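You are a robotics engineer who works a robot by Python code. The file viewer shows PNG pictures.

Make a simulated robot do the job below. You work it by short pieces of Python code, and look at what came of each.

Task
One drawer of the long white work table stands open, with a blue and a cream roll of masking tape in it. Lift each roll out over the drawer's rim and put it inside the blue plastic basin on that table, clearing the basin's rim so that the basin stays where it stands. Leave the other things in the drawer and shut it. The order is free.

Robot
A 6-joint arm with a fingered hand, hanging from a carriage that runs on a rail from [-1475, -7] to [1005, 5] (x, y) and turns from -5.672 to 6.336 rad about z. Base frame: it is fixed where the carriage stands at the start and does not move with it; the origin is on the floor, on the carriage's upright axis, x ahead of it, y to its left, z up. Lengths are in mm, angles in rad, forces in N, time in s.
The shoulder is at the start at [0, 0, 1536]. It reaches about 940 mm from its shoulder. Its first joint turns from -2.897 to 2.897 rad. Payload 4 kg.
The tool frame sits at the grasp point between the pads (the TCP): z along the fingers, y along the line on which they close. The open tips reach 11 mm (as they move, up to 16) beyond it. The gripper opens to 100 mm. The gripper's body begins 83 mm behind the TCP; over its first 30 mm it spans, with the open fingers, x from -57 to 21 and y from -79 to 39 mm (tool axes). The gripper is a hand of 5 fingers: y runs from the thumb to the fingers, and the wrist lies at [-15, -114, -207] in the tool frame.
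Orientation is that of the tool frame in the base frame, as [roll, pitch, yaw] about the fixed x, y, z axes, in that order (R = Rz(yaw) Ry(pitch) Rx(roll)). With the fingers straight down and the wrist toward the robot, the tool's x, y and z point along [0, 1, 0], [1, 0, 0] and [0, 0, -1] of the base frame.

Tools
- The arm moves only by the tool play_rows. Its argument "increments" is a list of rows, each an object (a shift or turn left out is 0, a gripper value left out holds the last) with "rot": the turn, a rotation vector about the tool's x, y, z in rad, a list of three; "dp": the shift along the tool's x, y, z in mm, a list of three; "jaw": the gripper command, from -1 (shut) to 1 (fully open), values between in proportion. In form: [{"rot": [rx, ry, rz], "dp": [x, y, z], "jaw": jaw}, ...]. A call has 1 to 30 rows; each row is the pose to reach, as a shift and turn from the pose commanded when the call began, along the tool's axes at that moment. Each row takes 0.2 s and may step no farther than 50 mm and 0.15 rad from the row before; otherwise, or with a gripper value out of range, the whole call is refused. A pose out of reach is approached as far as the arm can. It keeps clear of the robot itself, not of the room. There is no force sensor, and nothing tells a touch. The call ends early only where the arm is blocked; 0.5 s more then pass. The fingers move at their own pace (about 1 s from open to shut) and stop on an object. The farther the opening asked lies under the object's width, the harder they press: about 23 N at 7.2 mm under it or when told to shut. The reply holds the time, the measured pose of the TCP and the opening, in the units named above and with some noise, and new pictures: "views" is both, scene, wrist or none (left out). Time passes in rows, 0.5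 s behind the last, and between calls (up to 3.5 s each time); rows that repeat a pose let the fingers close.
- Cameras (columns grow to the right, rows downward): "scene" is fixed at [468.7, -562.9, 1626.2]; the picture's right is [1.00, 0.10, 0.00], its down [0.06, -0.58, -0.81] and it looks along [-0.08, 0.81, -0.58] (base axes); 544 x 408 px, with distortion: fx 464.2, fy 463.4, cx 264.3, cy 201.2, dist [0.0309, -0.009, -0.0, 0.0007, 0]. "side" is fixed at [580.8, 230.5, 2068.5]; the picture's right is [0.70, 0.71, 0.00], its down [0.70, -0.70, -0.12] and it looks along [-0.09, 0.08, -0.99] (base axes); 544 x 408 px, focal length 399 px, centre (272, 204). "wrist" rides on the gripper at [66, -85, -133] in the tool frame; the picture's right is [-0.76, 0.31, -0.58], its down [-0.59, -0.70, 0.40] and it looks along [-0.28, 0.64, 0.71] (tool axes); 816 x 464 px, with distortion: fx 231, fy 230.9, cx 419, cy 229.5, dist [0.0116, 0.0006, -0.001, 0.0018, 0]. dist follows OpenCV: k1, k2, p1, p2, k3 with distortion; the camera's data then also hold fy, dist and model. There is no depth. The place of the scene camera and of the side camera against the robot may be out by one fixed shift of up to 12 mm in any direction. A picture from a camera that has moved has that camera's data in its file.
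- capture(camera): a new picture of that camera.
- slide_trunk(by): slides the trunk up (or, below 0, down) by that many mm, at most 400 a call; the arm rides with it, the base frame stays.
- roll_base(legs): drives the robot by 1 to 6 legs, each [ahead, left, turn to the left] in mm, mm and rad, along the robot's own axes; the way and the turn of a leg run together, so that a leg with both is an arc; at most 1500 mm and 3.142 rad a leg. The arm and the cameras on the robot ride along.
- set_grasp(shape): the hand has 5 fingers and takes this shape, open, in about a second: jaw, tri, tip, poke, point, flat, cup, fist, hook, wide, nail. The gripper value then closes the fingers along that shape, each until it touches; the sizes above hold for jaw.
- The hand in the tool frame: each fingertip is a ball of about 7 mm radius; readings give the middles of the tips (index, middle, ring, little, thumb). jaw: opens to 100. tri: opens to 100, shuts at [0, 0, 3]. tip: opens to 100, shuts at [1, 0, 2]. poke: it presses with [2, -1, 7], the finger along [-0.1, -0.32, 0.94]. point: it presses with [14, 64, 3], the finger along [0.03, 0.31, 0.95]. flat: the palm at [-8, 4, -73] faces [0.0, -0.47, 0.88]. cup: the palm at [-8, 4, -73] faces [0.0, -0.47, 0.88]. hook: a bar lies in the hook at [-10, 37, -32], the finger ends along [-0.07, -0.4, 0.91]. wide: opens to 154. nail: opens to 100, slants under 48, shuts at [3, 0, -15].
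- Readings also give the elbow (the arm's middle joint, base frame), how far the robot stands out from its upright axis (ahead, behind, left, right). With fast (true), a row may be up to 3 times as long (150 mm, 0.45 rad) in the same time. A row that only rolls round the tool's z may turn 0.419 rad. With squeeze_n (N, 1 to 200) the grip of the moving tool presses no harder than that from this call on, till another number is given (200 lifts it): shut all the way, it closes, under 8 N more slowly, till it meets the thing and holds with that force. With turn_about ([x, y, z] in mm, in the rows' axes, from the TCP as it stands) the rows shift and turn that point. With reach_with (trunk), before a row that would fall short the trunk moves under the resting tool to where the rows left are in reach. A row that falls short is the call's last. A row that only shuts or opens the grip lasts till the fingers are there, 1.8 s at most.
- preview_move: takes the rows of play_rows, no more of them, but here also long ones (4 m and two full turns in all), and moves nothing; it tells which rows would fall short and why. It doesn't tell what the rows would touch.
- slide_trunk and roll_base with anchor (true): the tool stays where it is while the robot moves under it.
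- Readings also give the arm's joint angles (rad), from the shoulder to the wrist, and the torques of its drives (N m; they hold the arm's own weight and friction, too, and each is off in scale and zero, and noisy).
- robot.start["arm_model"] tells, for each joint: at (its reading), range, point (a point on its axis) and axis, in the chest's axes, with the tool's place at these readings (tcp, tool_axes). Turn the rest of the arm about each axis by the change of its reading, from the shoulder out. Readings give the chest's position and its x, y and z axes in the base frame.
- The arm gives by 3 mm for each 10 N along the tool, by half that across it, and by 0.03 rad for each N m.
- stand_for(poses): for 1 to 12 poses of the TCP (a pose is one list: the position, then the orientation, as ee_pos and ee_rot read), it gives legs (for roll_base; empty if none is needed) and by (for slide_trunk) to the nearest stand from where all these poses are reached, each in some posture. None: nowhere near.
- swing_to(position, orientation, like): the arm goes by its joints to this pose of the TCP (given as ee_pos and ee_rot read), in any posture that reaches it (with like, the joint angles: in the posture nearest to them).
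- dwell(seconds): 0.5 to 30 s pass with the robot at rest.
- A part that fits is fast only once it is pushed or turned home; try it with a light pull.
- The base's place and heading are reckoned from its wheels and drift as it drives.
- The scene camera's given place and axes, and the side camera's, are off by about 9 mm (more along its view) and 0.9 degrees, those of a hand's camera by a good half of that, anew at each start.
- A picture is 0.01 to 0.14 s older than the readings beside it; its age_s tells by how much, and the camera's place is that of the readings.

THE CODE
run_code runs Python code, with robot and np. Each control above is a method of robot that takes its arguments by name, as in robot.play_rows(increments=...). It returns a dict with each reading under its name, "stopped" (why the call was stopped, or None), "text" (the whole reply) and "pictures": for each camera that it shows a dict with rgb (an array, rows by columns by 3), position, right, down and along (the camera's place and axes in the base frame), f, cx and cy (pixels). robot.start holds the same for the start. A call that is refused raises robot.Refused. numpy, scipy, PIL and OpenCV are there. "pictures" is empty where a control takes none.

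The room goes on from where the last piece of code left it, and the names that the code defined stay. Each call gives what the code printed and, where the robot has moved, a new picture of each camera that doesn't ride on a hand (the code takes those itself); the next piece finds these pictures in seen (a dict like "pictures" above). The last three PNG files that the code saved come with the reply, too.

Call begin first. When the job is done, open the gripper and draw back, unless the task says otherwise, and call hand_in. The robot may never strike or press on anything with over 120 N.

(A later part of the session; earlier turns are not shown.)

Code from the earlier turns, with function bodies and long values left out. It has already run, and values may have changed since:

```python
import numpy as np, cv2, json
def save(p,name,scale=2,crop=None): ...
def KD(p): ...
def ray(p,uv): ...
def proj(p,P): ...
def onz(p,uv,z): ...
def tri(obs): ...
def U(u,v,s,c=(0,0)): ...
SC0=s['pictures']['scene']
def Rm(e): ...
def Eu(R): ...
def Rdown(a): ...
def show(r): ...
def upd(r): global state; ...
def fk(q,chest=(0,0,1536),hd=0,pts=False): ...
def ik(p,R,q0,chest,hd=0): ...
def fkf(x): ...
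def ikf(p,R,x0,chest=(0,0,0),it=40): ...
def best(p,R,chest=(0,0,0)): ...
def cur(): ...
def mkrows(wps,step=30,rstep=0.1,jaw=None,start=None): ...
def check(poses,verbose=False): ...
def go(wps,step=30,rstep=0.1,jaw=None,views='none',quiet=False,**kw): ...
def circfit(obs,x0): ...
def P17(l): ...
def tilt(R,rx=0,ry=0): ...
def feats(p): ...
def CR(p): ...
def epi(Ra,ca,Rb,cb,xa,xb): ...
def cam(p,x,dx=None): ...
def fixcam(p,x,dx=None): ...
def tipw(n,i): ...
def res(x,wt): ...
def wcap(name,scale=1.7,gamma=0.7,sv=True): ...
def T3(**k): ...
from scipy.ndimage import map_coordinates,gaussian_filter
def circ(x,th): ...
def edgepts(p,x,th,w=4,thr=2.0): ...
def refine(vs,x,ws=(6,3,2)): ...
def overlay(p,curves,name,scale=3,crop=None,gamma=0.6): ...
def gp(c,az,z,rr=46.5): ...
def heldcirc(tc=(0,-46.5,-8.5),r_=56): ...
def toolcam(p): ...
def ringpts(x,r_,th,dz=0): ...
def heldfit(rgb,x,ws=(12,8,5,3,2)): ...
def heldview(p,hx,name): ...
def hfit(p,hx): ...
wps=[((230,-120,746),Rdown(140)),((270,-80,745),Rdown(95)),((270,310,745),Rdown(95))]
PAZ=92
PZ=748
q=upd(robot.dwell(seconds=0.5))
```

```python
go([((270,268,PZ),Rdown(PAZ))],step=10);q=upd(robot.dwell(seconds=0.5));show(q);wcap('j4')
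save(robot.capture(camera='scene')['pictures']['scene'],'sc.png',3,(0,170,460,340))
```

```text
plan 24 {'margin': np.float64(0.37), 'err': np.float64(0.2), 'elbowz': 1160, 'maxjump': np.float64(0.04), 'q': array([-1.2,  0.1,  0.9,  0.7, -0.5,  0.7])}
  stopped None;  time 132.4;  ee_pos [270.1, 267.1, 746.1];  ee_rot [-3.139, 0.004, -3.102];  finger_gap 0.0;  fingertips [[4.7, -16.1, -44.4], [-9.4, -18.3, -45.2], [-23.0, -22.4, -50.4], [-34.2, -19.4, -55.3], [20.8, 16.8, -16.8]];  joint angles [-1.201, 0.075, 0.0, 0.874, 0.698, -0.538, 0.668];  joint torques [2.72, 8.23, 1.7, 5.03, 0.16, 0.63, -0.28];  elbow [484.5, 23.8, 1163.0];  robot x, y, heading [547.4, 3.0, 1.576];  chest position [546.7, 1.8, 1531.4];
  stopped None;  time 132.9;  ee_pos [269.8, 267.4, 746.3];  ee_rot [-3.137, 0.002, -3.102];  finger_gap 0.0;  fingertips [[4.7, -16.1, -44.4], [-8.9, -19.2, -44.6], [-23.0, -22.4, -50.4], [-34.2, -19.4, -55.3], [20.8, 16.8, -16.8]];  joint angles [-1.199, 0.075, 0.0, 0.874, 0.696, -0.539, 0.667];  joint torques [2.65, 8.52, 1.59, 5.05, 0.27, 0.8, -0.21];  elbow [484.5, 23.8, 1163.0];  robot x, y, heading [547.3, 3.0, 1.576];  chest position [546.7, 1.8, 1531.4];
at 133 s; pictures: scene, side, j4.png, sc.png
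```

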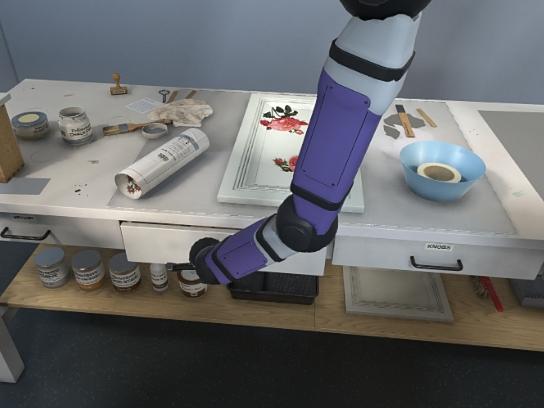

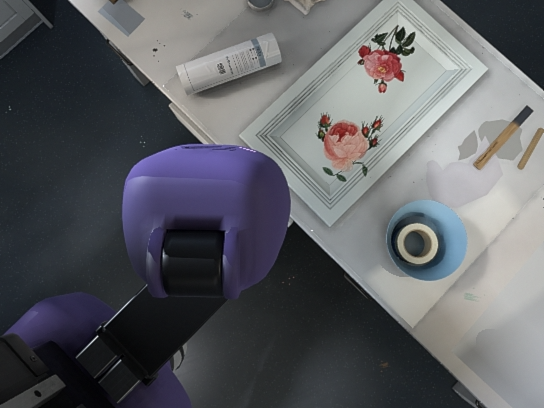

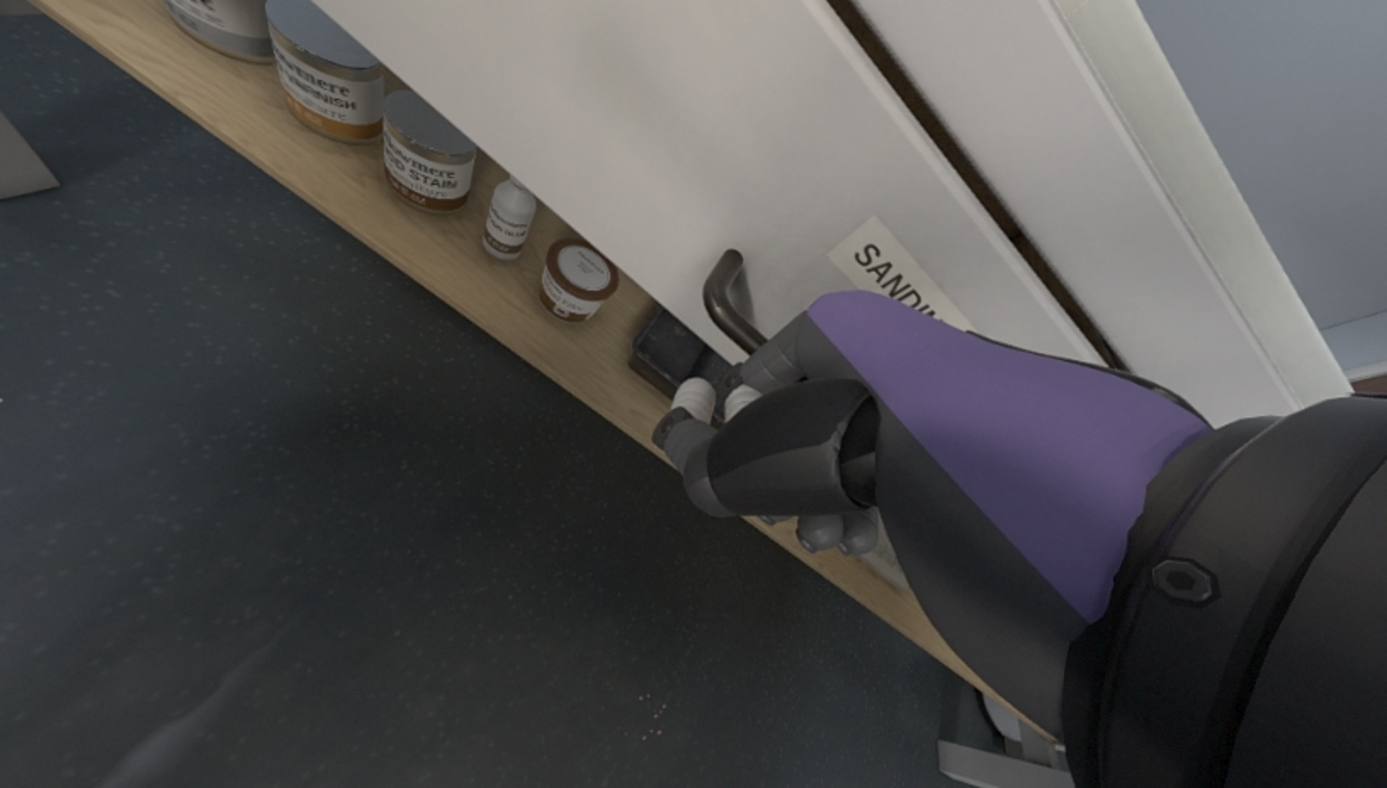

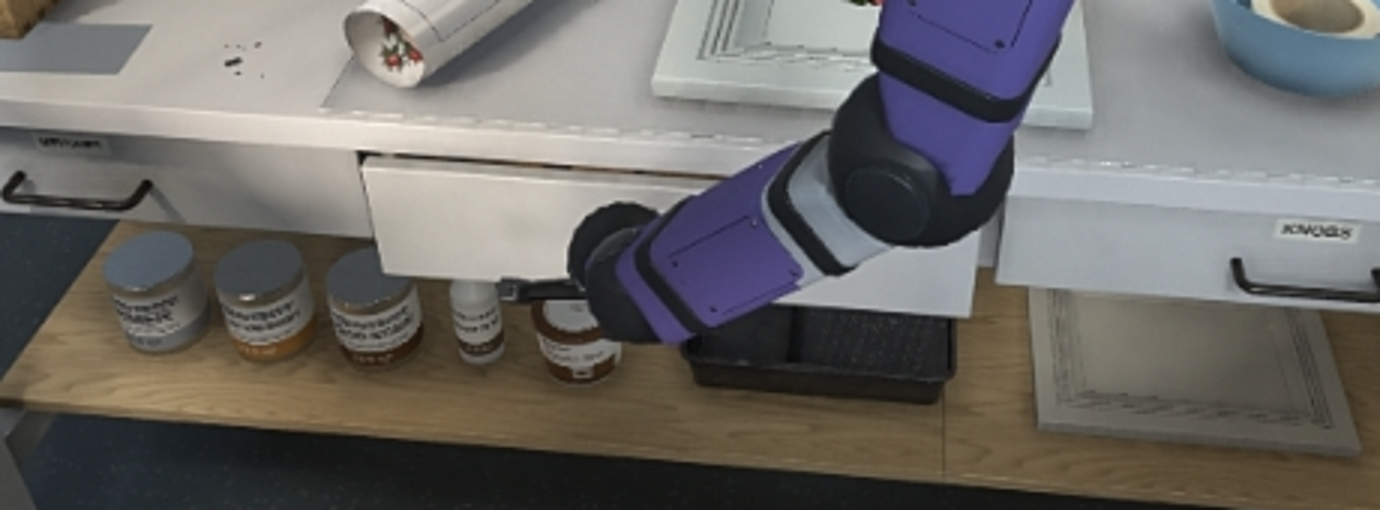

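```python
S=seen['scene']
pts={k:onz(S,U(*uv,3,(0,170)),735) for k,uv in dict(leftA=(150,219),leftB=(370,237),rightA=(996,285),rightB=(1370,311),mineL=(379,274),mineR=(970,317)).items()}
print(pts)
def step(y):
    go([((270,y,PZ),Rdown(PAZ))],step=4,quiet=True)
    T=[];
    for _ in range(2): q=upd(robot.dwell(seconds=0.5));T.append(q['joint torques'])
    print(y,q['ee_pos'],np.round(q['ee_rot'],3).tolist(),np.round(np.mean(T,0),2).tolist(),q['fingertips'][:3]);return np.mean(T,0)
for y in (285,295): step(y)
wcap('j5');save(robot.capture(camera='scene')['pictures']['scene'],'sc.png',3,(0,170,460,340))
```

```text
{'leftA': array([-258.6,  412.1,  735. ]), 'leftB': array([-36.9, 406.7, 735. ]), 'rightA': array([561.5, 398.2, 735. ]), 'rightB': array([895.1, 398.3, 735. ]), 'mineL': array([-10.6, 357. , 735. ]), 'mineR': array([537.4, 354. , 735. ])}
285 [270.2, 285.2, 747.6] [3.136, -0.004, -3.111] [2.0, 10.11, 1.66, 5.06, 0.24, 1.14, -0.2] [[4.7, -16.1, -44.4], [-10.3, -18.7, -45.6], [-23.0, -22.4, -50.4]]
295 [269.6, 294.8, 747.0] [3.139, -0.003, -3.108] [2.16, 10.18, 1.69, 5.46, -0.04, 1.12, -0.15] [[4.7, -16.1, -44.4], [-10.1, -19.2, -45.3], [-23.0, -22.4, -50.4]]
at 137 s; pictures: scene, side, j5.png, sc.png
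```

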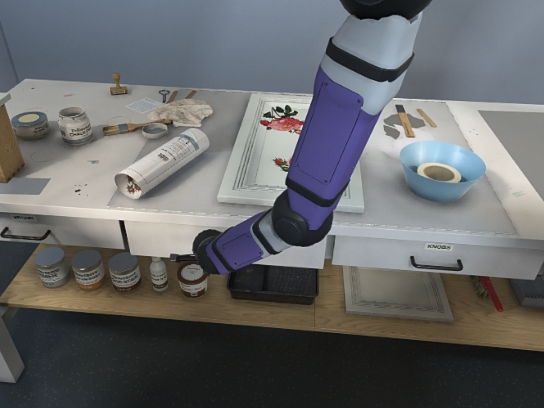

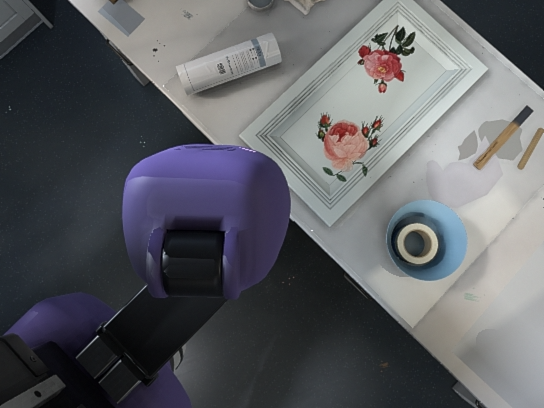

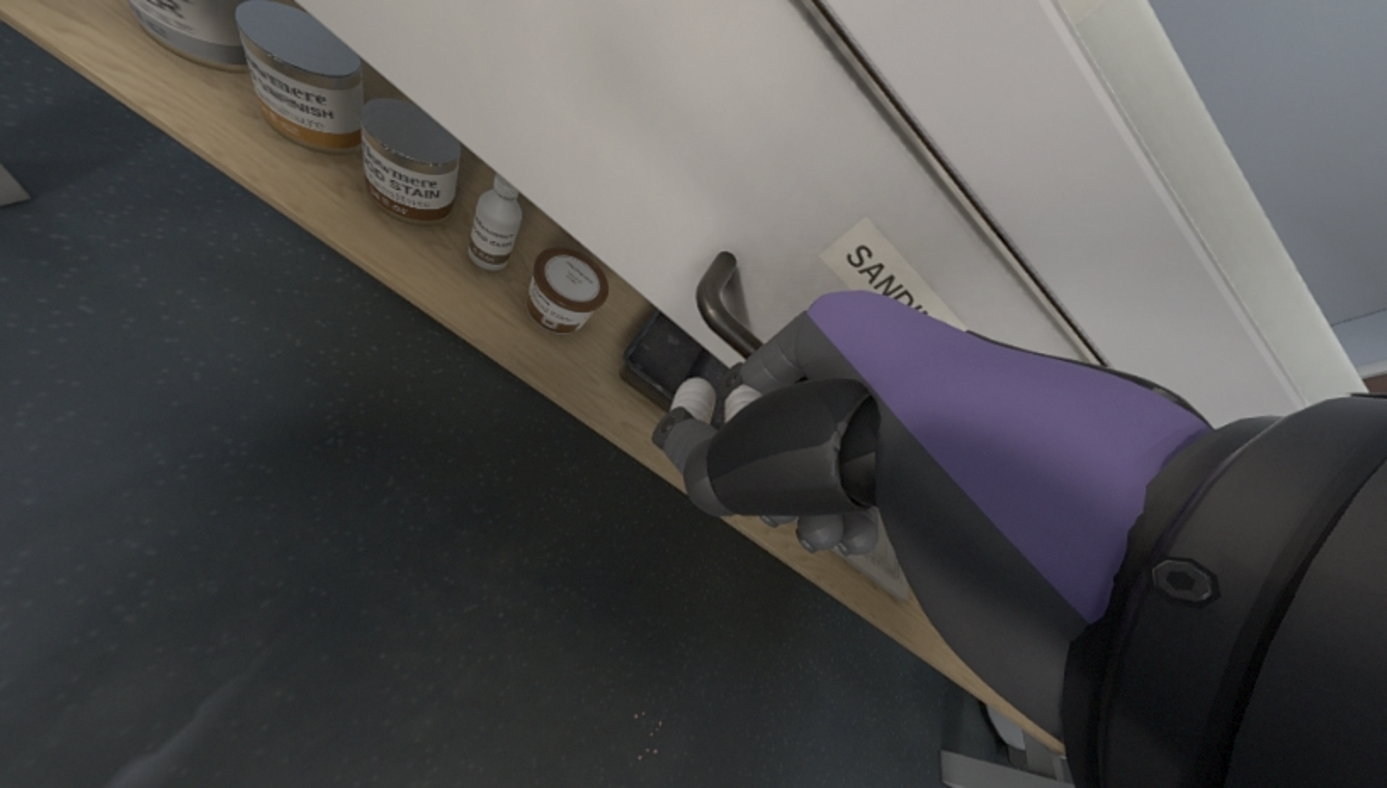

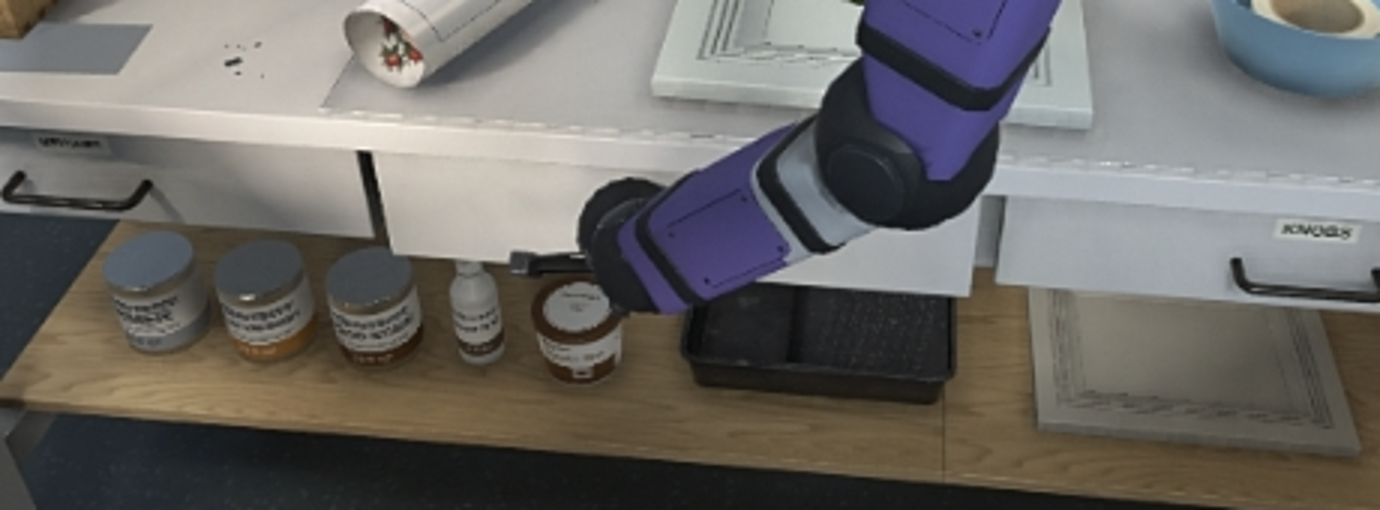

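```python
for y in (303,308,311,314,316.5,319):
    T=step(y)
    if T[0]>4.5 or T[1]<5.5 or T[4]>1.2: print('stop felt');break
wcap('j6');save(robot.capture(camera='scene')['pictures']['scene'],'sc.png',3,(0,170,460,340))
```

```text
303 [270.1, 302.0, 749.5] [-3.138, -0.002, -3.107] [2.66, 10.42, 1.52, 5.76, 0.46, 1.16, -0.18] [[4.7, -16.1, -44.4], [-9.5, -19.2, -44.5], [-23.0, -22.4, -50.4]]
308 [268.4, 309.7, 746.4] [-3.138, 0.007, -3.1] [2.86, 10.0, 1.54, 4.96, 0.06, 0.82, -0.26] [[4.7, -16.1, -44.4], [-8.4, -19.0, -45.2], [-23.0, -22.4, -50.4]]
311 [271.3, 309.2, 748.1] [-3.139, -0.002, -3.108] [2.92, 10.72, 1.8, 5.36, 0.54, 1.06, -0.18] [[4.7, -16.1, -44.4], [-9.4, -18.7, -43.9], [-23.0, -22.4, -50.4]]
314 [270.7, 315.9, 748.5] [3.141, -0.002, -3.112] [2.09, 10.86, 1.58, 5.54, -0.07, 1.08, -0.15] [[4.7, -16.1, -44.4], [-9.9, -19.0, -44.7], [-23.0, -22.4, -50.4]]
316.5 [270.4, 316.4, 748.2] [3.138, 0.001, -3.105] [2.0, 11.42, 1.6, 5.36, -0.08, 1.18, -0.28] [[4.7, -16.1, -44.4], [-9.8, -19.8, -45.1], [-23.0, -22.4, -50.4]]
319 [269.8, 316.2, 748.6] [3.134, 0.003, -3.107] [2.92, 12.47, 1.39, 5.8, 0.54, 1.66, -0.15] [[4.7, -16.1, -44.4], [-9.3, -19.3, -46.1], [-23.0, -22.4, -50.4]]
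at 148 s; pictures: scene, side, j6.png, sc.png
```

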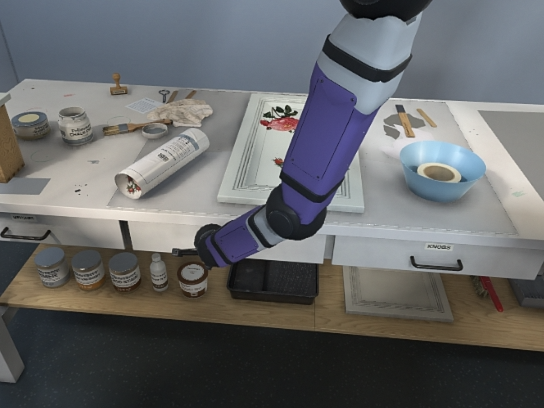

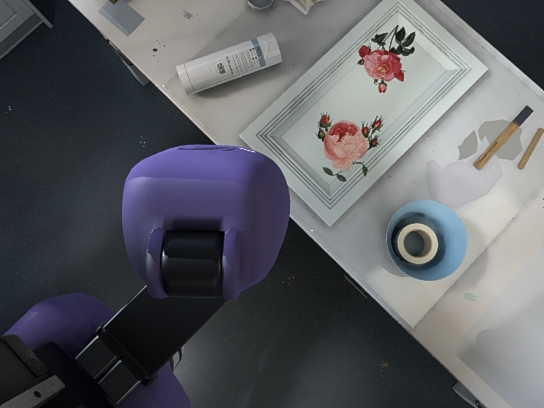

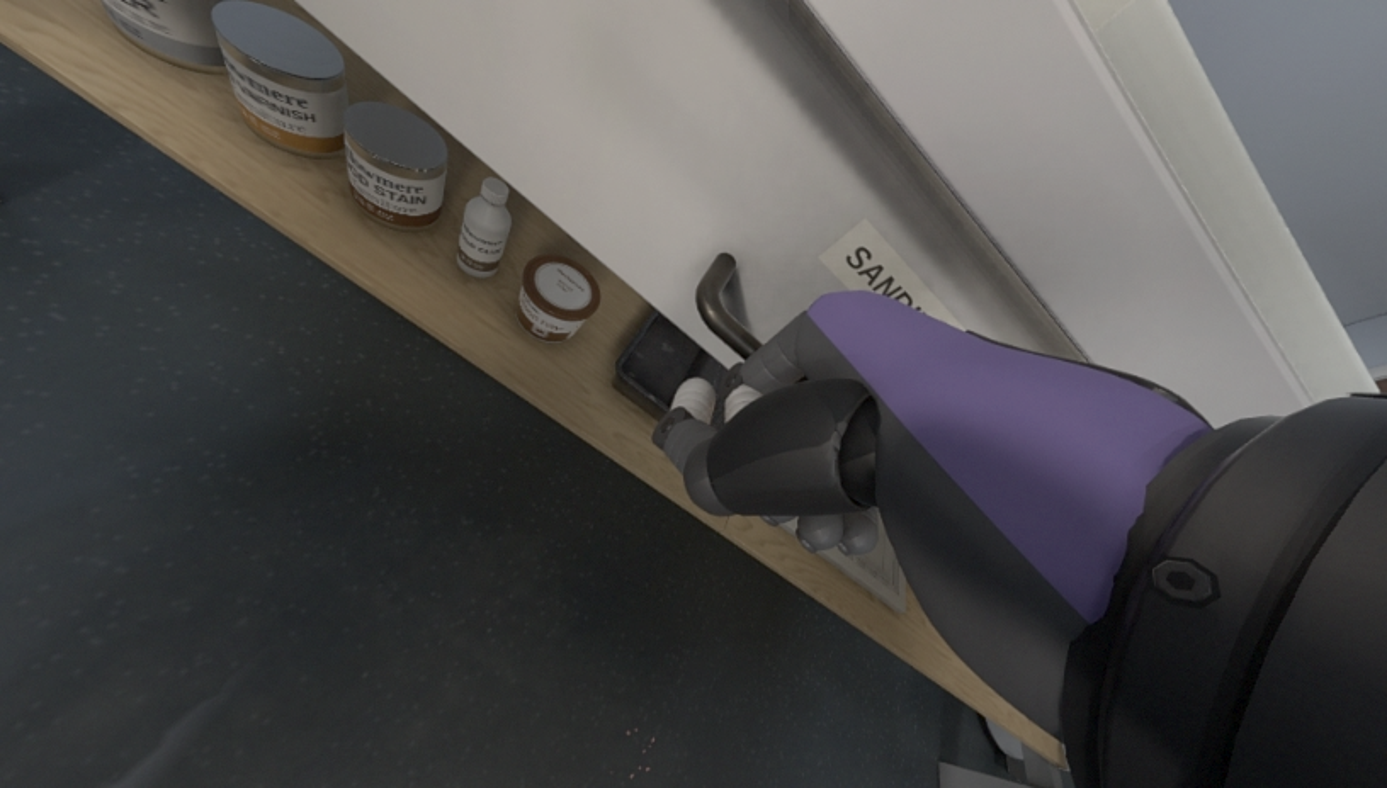

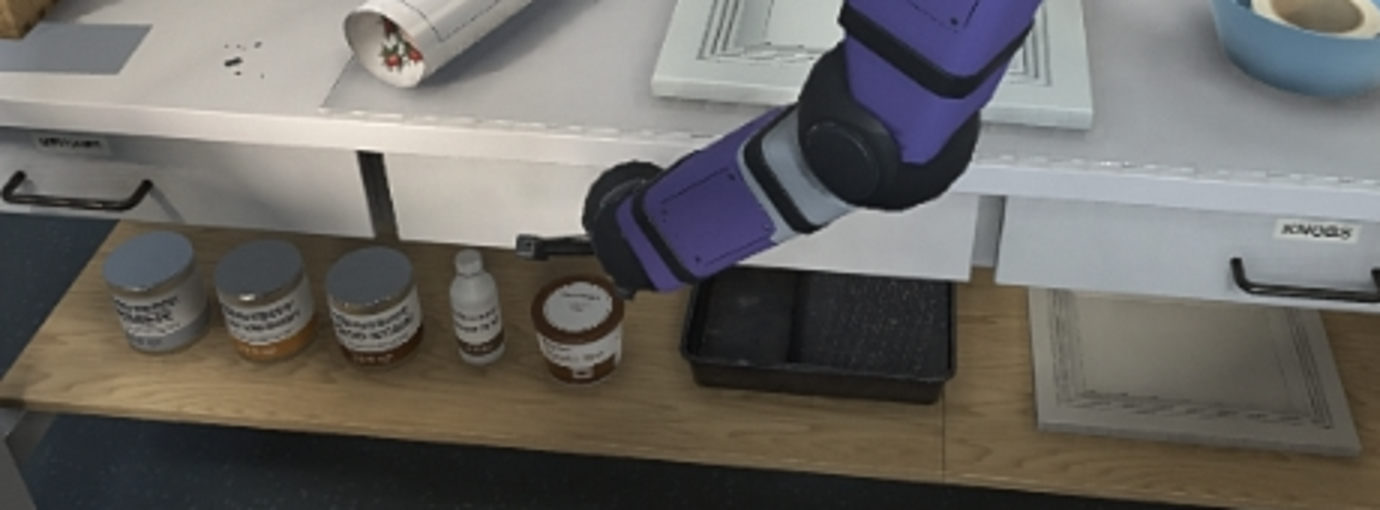

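```python
go([((270,321.5,PZ),Rdown(PAZ))],step=2,quiet=True)
for _ in range(2):
    q=upd(robot.dwell(seconds=0.5));print(q['ee_pos'],q['ee_rot'],q['joint torques'])
go([((270,300,PZ),Rdown(PAZ))],step=6,quiet=True)
go([((270,170,PZ+20),Rdown(PAZ))],step=25);q=upd(robot.dwell(seconds=1));wcap('k1')
```

```text
[270.4, 317.2, 747.3] [3.13, 0.002, -3.102] [6.35, 14.69, 1.6, 5.98, 1.69, 2.42, -0.11]
[271.0, 316.7, 747.9] [3.128, 0.002, -3.102] [6.18, 14.57, 1.62, 6.7, 1.59, 2.6, -0.15]
plan 6 {'margin': np.float64(0.49), 'err': np.float64(0.0), 'elbowz': 1158, 'maxjump': np.float64(0.11), 'q': array([-1.6, -0. ,  1.1,  1. , -0.8,  0.8])}
  stopped None;  time 152.7;  ee_pos [271.3, 168.9, 768.4];  ee_rot [3.141, -0.001, -3.103];  finger_gap 0.0;  fingertips [[4.7, -16.1, -44.4], [-9.6, -19.4, -45.2], [-23.0, -22.4, -50.4], [-34.2, -19.4, -55.3], [20.8, 16.8, -16.8]];  joint angles [-1.613, -0.044, 0.0, 1.07, 0.972, -0.754, 0.794];  joint torques [2.05, 6.44, 1.83, 4.04, -0.02, 0.57, -0.22];  elbow [524.3, 1.0, 1157.8];  robot x, y, heading [547.3, 3.0, 1.576];  chest position [546.4, 2.9, 1530.9];
at 154 s; pictures: scene, side, k1.png
```

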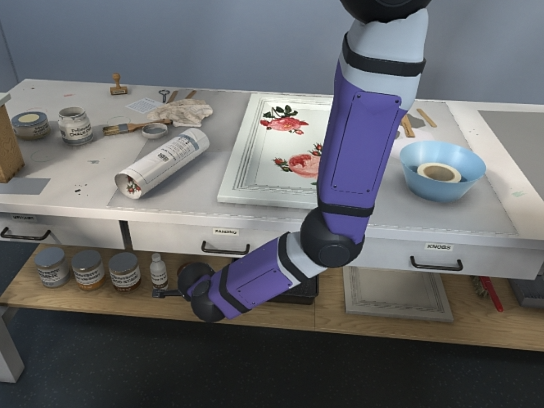

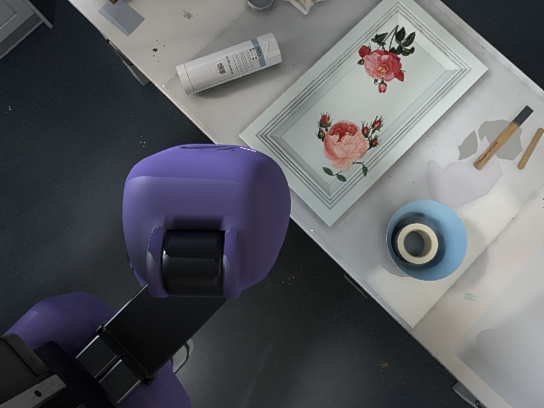

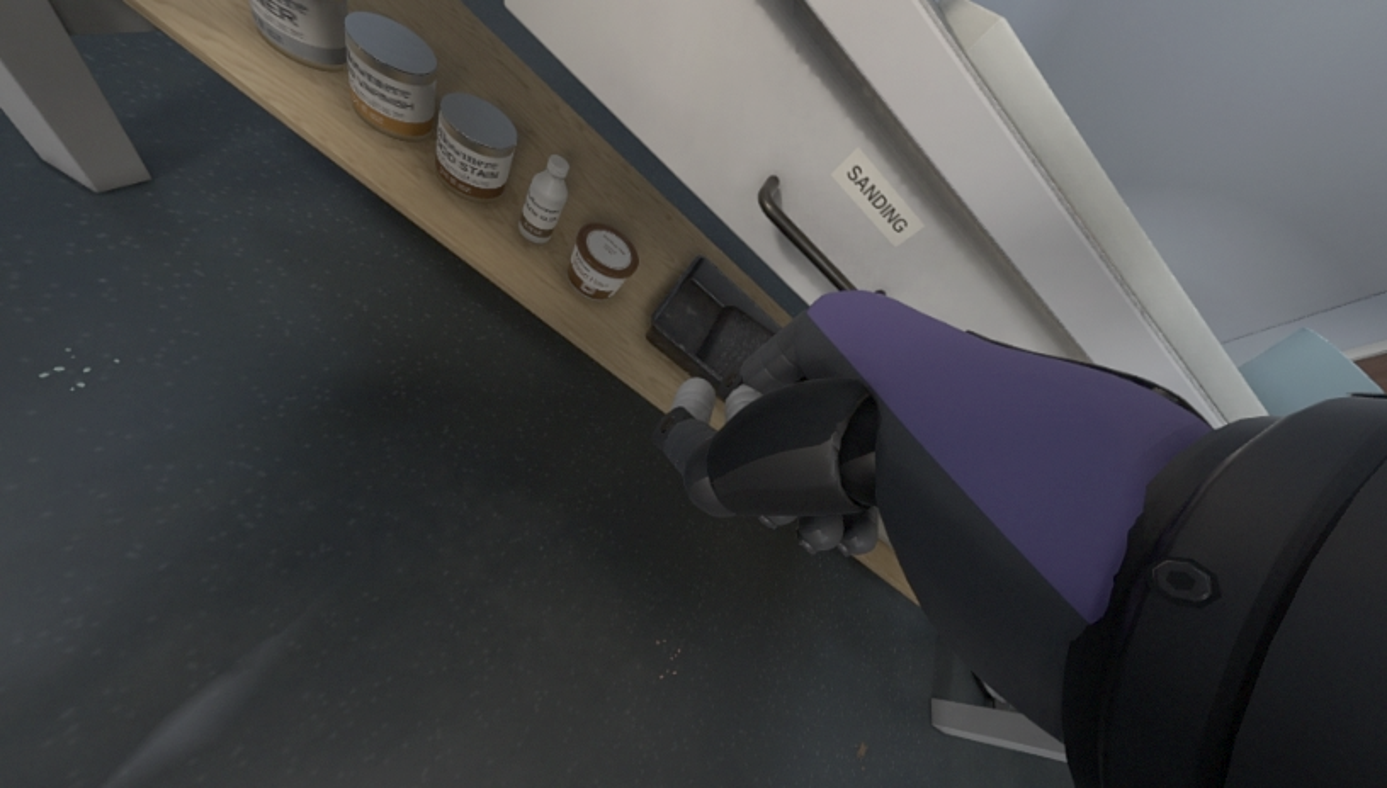

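```python
go([((170,20,800),Rdown(160))],step=25)
q=upd(robot.set_grasp(shape='jaw'))
q=upd(robot.slide_trunk(by=100))
q=upd(robot.roll_base(legs=[[0,600,0]]));q=upd(robot.dwell(seconds=2));show(q)
S=robot.capture(camera='scene')['pictures']['scene'];D=robot.capture(camera='side')['pictures']['side']
save(S,'sc.png',2.6);save(D,'sd.png',2.6)
df=np.abs(gaussian_filter(S['rgb'].astype(float),(1,1,0))-gaussian_filter(SC0['rgb'].astype(float),(1,1,0)))
save({'rgb':np.clip(df*4,0,255)},'df.png',2)
```

```text
plan 12 {'margin': np.float64(0.52), 'err': np.float64(0.0), 'elbowz': 1158, 'maxjump': np.float64(0.08), 'q': array([-1.7, -0.2,  1.4,  0.3, -0.6,  0.2])}
  stopped None;  time 156.5;  ee_pos [169.8, 21.4, 801.0];  ee_rot [3.138, 0.005, -1.92];  finger_gap 0.0;  fingertips [[4.7, -16.1, -44.4], [-9.6, -19.4, -45.2], [-23.0, -22.4, -50.4], [-34.2, -19.4, -55.3], [20.8, 16.8, -16.8]];  joint angles [-1.696, -0.168, 0.0, 1.365, 0.342, -0.578, 0.197];  joint torques [1.36, 5.1, 1.55, 6.79, -0.67, 0.8, -0.17];  elbow [570.4, 5.3, 1161.5];  robot x, y, heading [547.4, 3.0, 1.576];  chest position [546.5, 2.9, 1530.9];
  stopped None;  time 164.7;  ee_pos [-428.5, 18.0, 899.5];  ee_rot [3.136, 0.001, -1.927];  finger_gap 98.5;  fingertips [[5.8, 55.1, 0.5], [-10.2, 57.3, 3.4], [-27.7, 57.5, 1.4], [-42.2, 54.1, -21.2], [0.9, -58.1, 2.9]];  joint angles [-1.698, -0.169, 0.0, 1.372, 0.344, -0.583, 0.199];  joint torques [1.2, 5.3, 1.94, 5.93, -0.54, 0.86, -0.18];  elbow [-25.2, 1.8, 1254.6];  robot x, y, heading [-54.0, -1.6, 1.568];  chest position [-51.4, 0.8, 1631.0];
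at 165 s; pictures: scene, side, sc.png, sd.png, df.png
```

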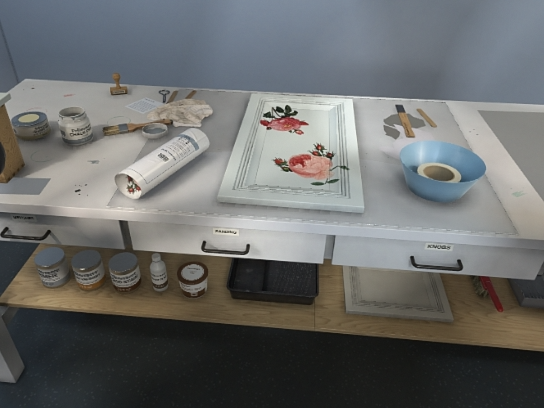

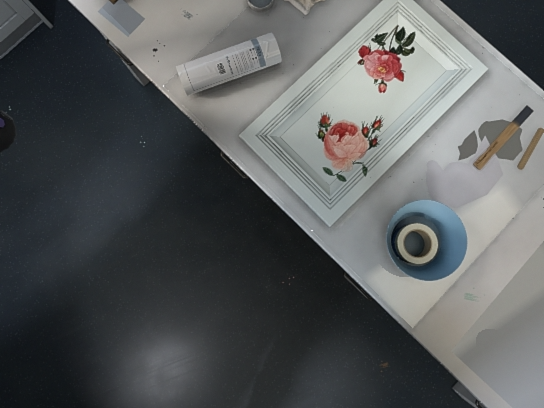

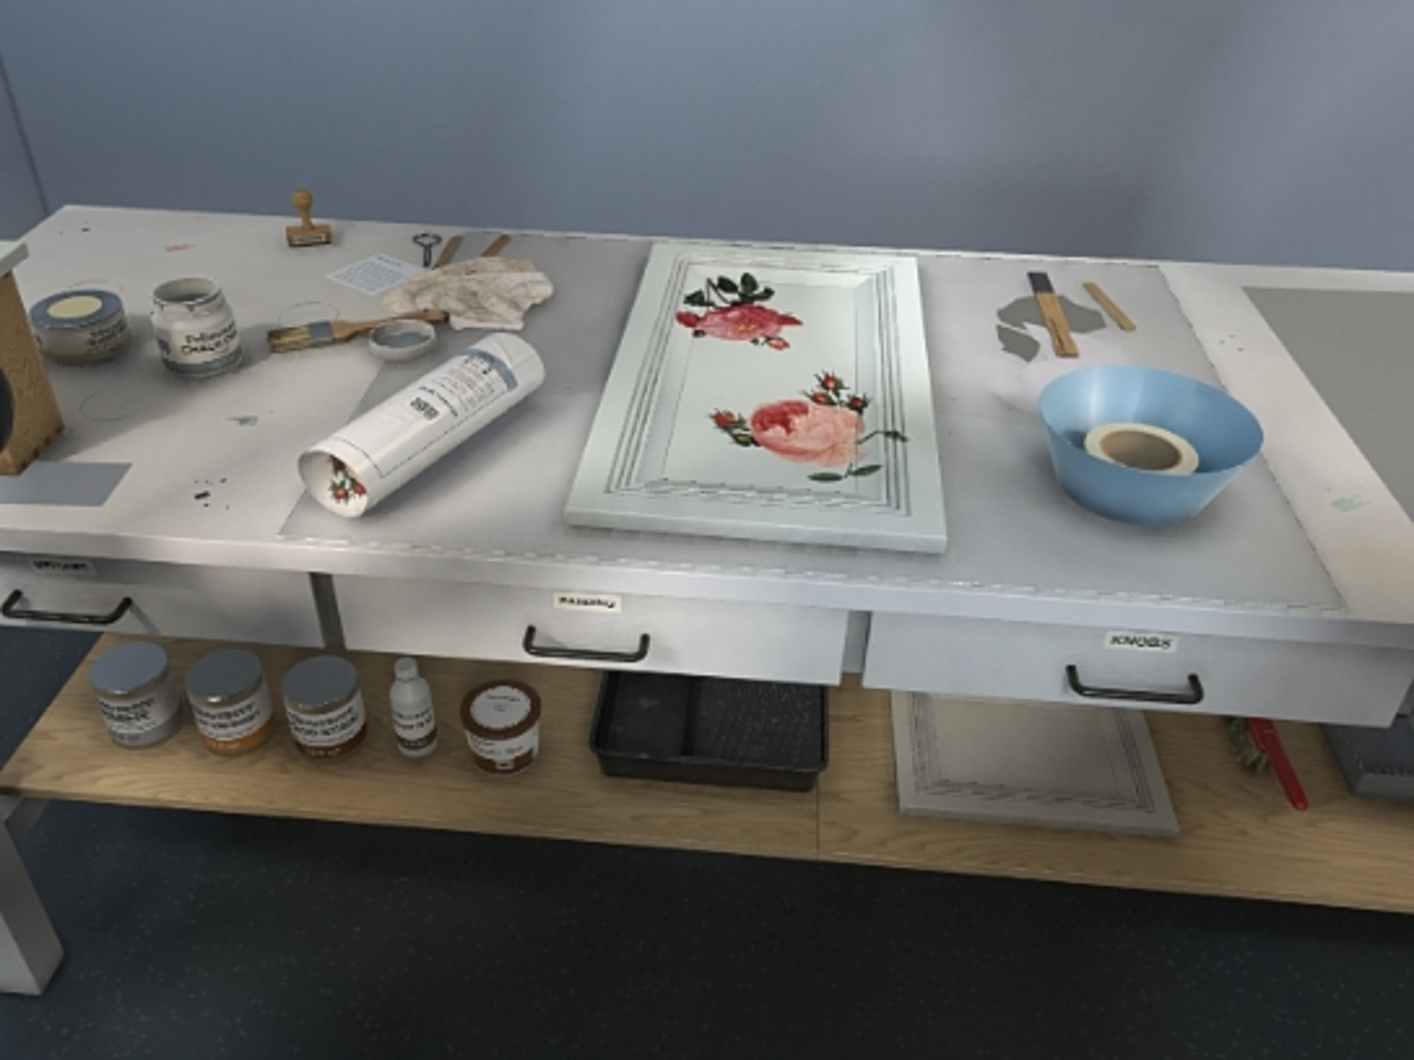

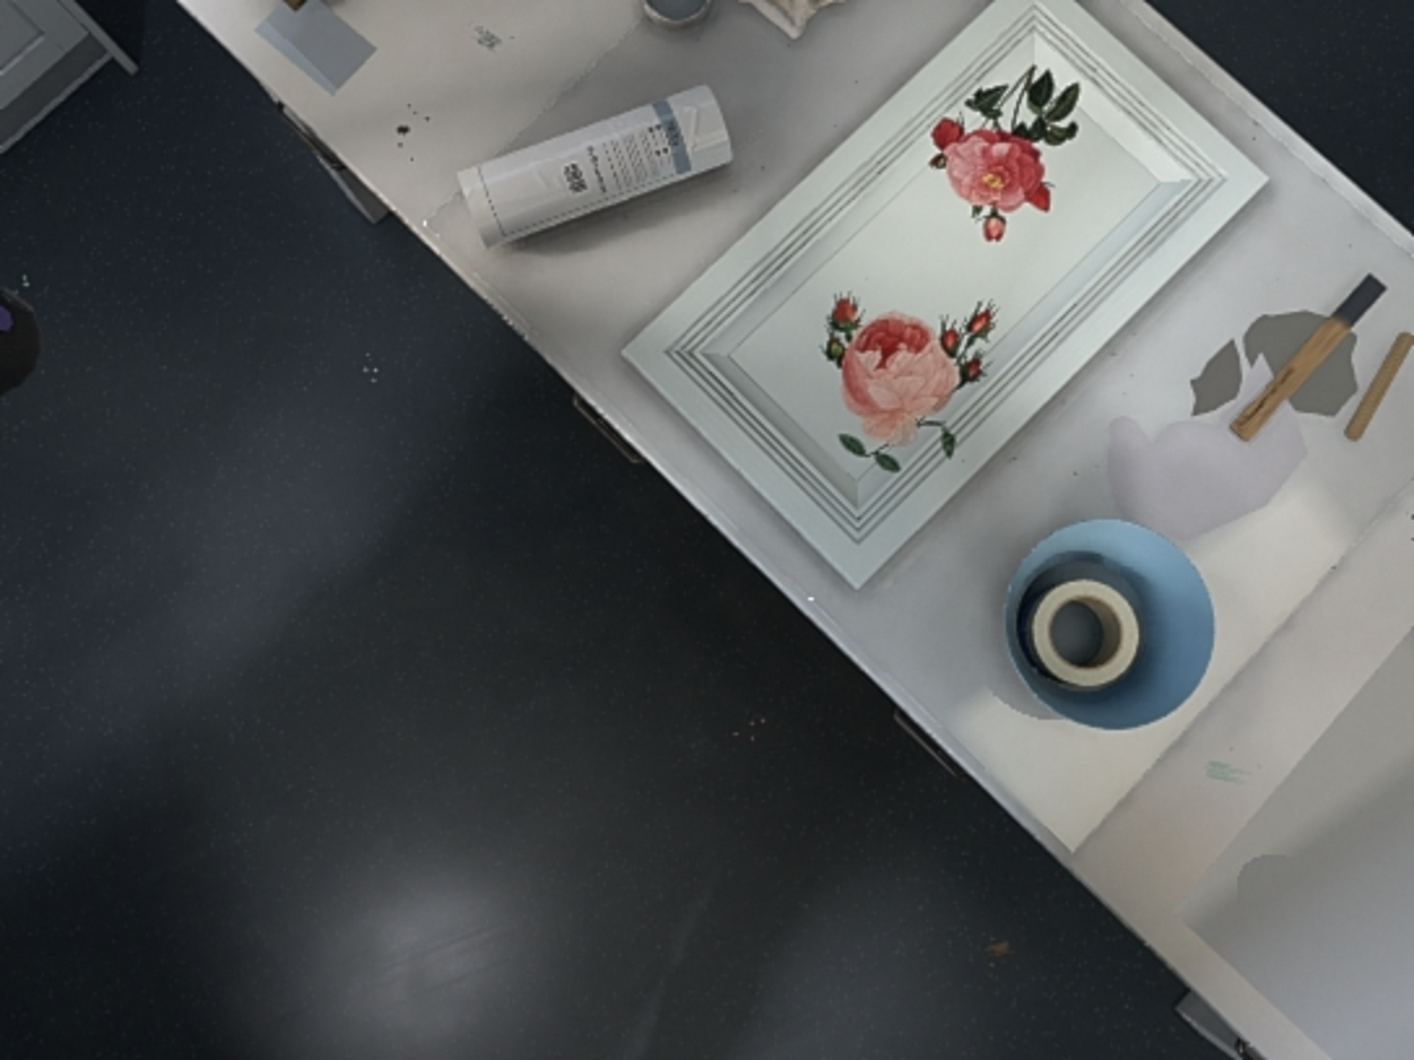

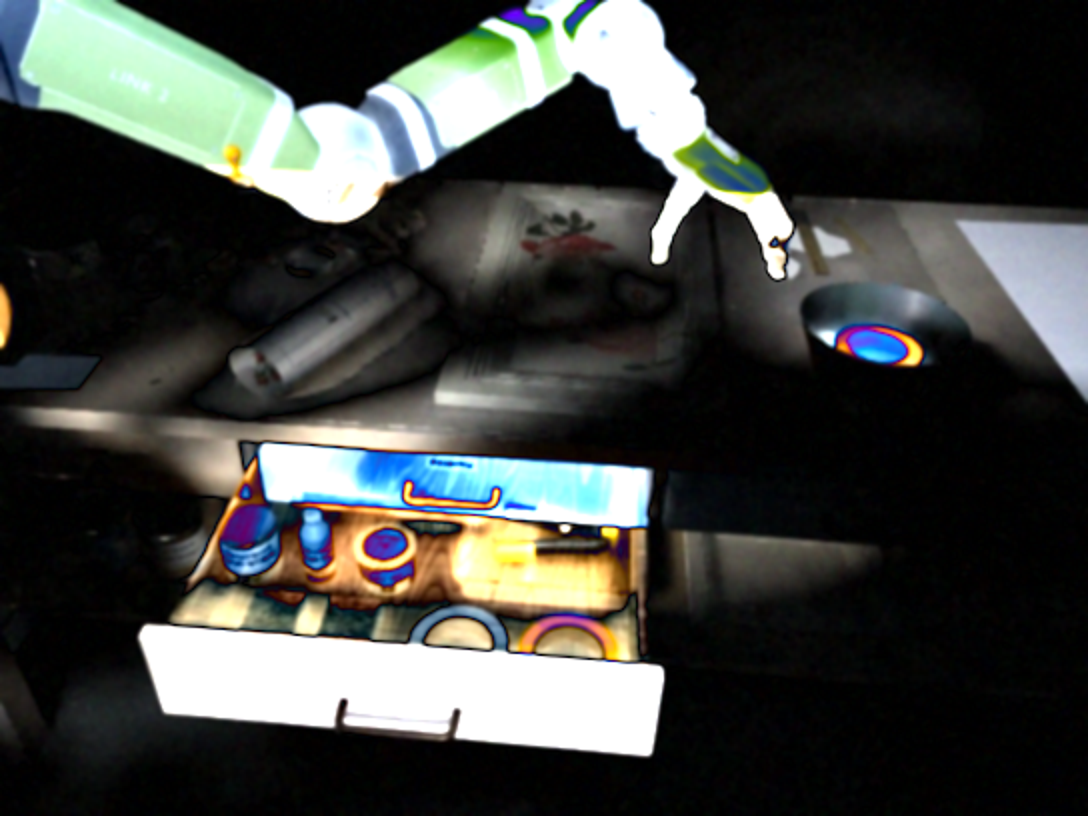

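Request:
hand_in()

```text
Handed in.
```

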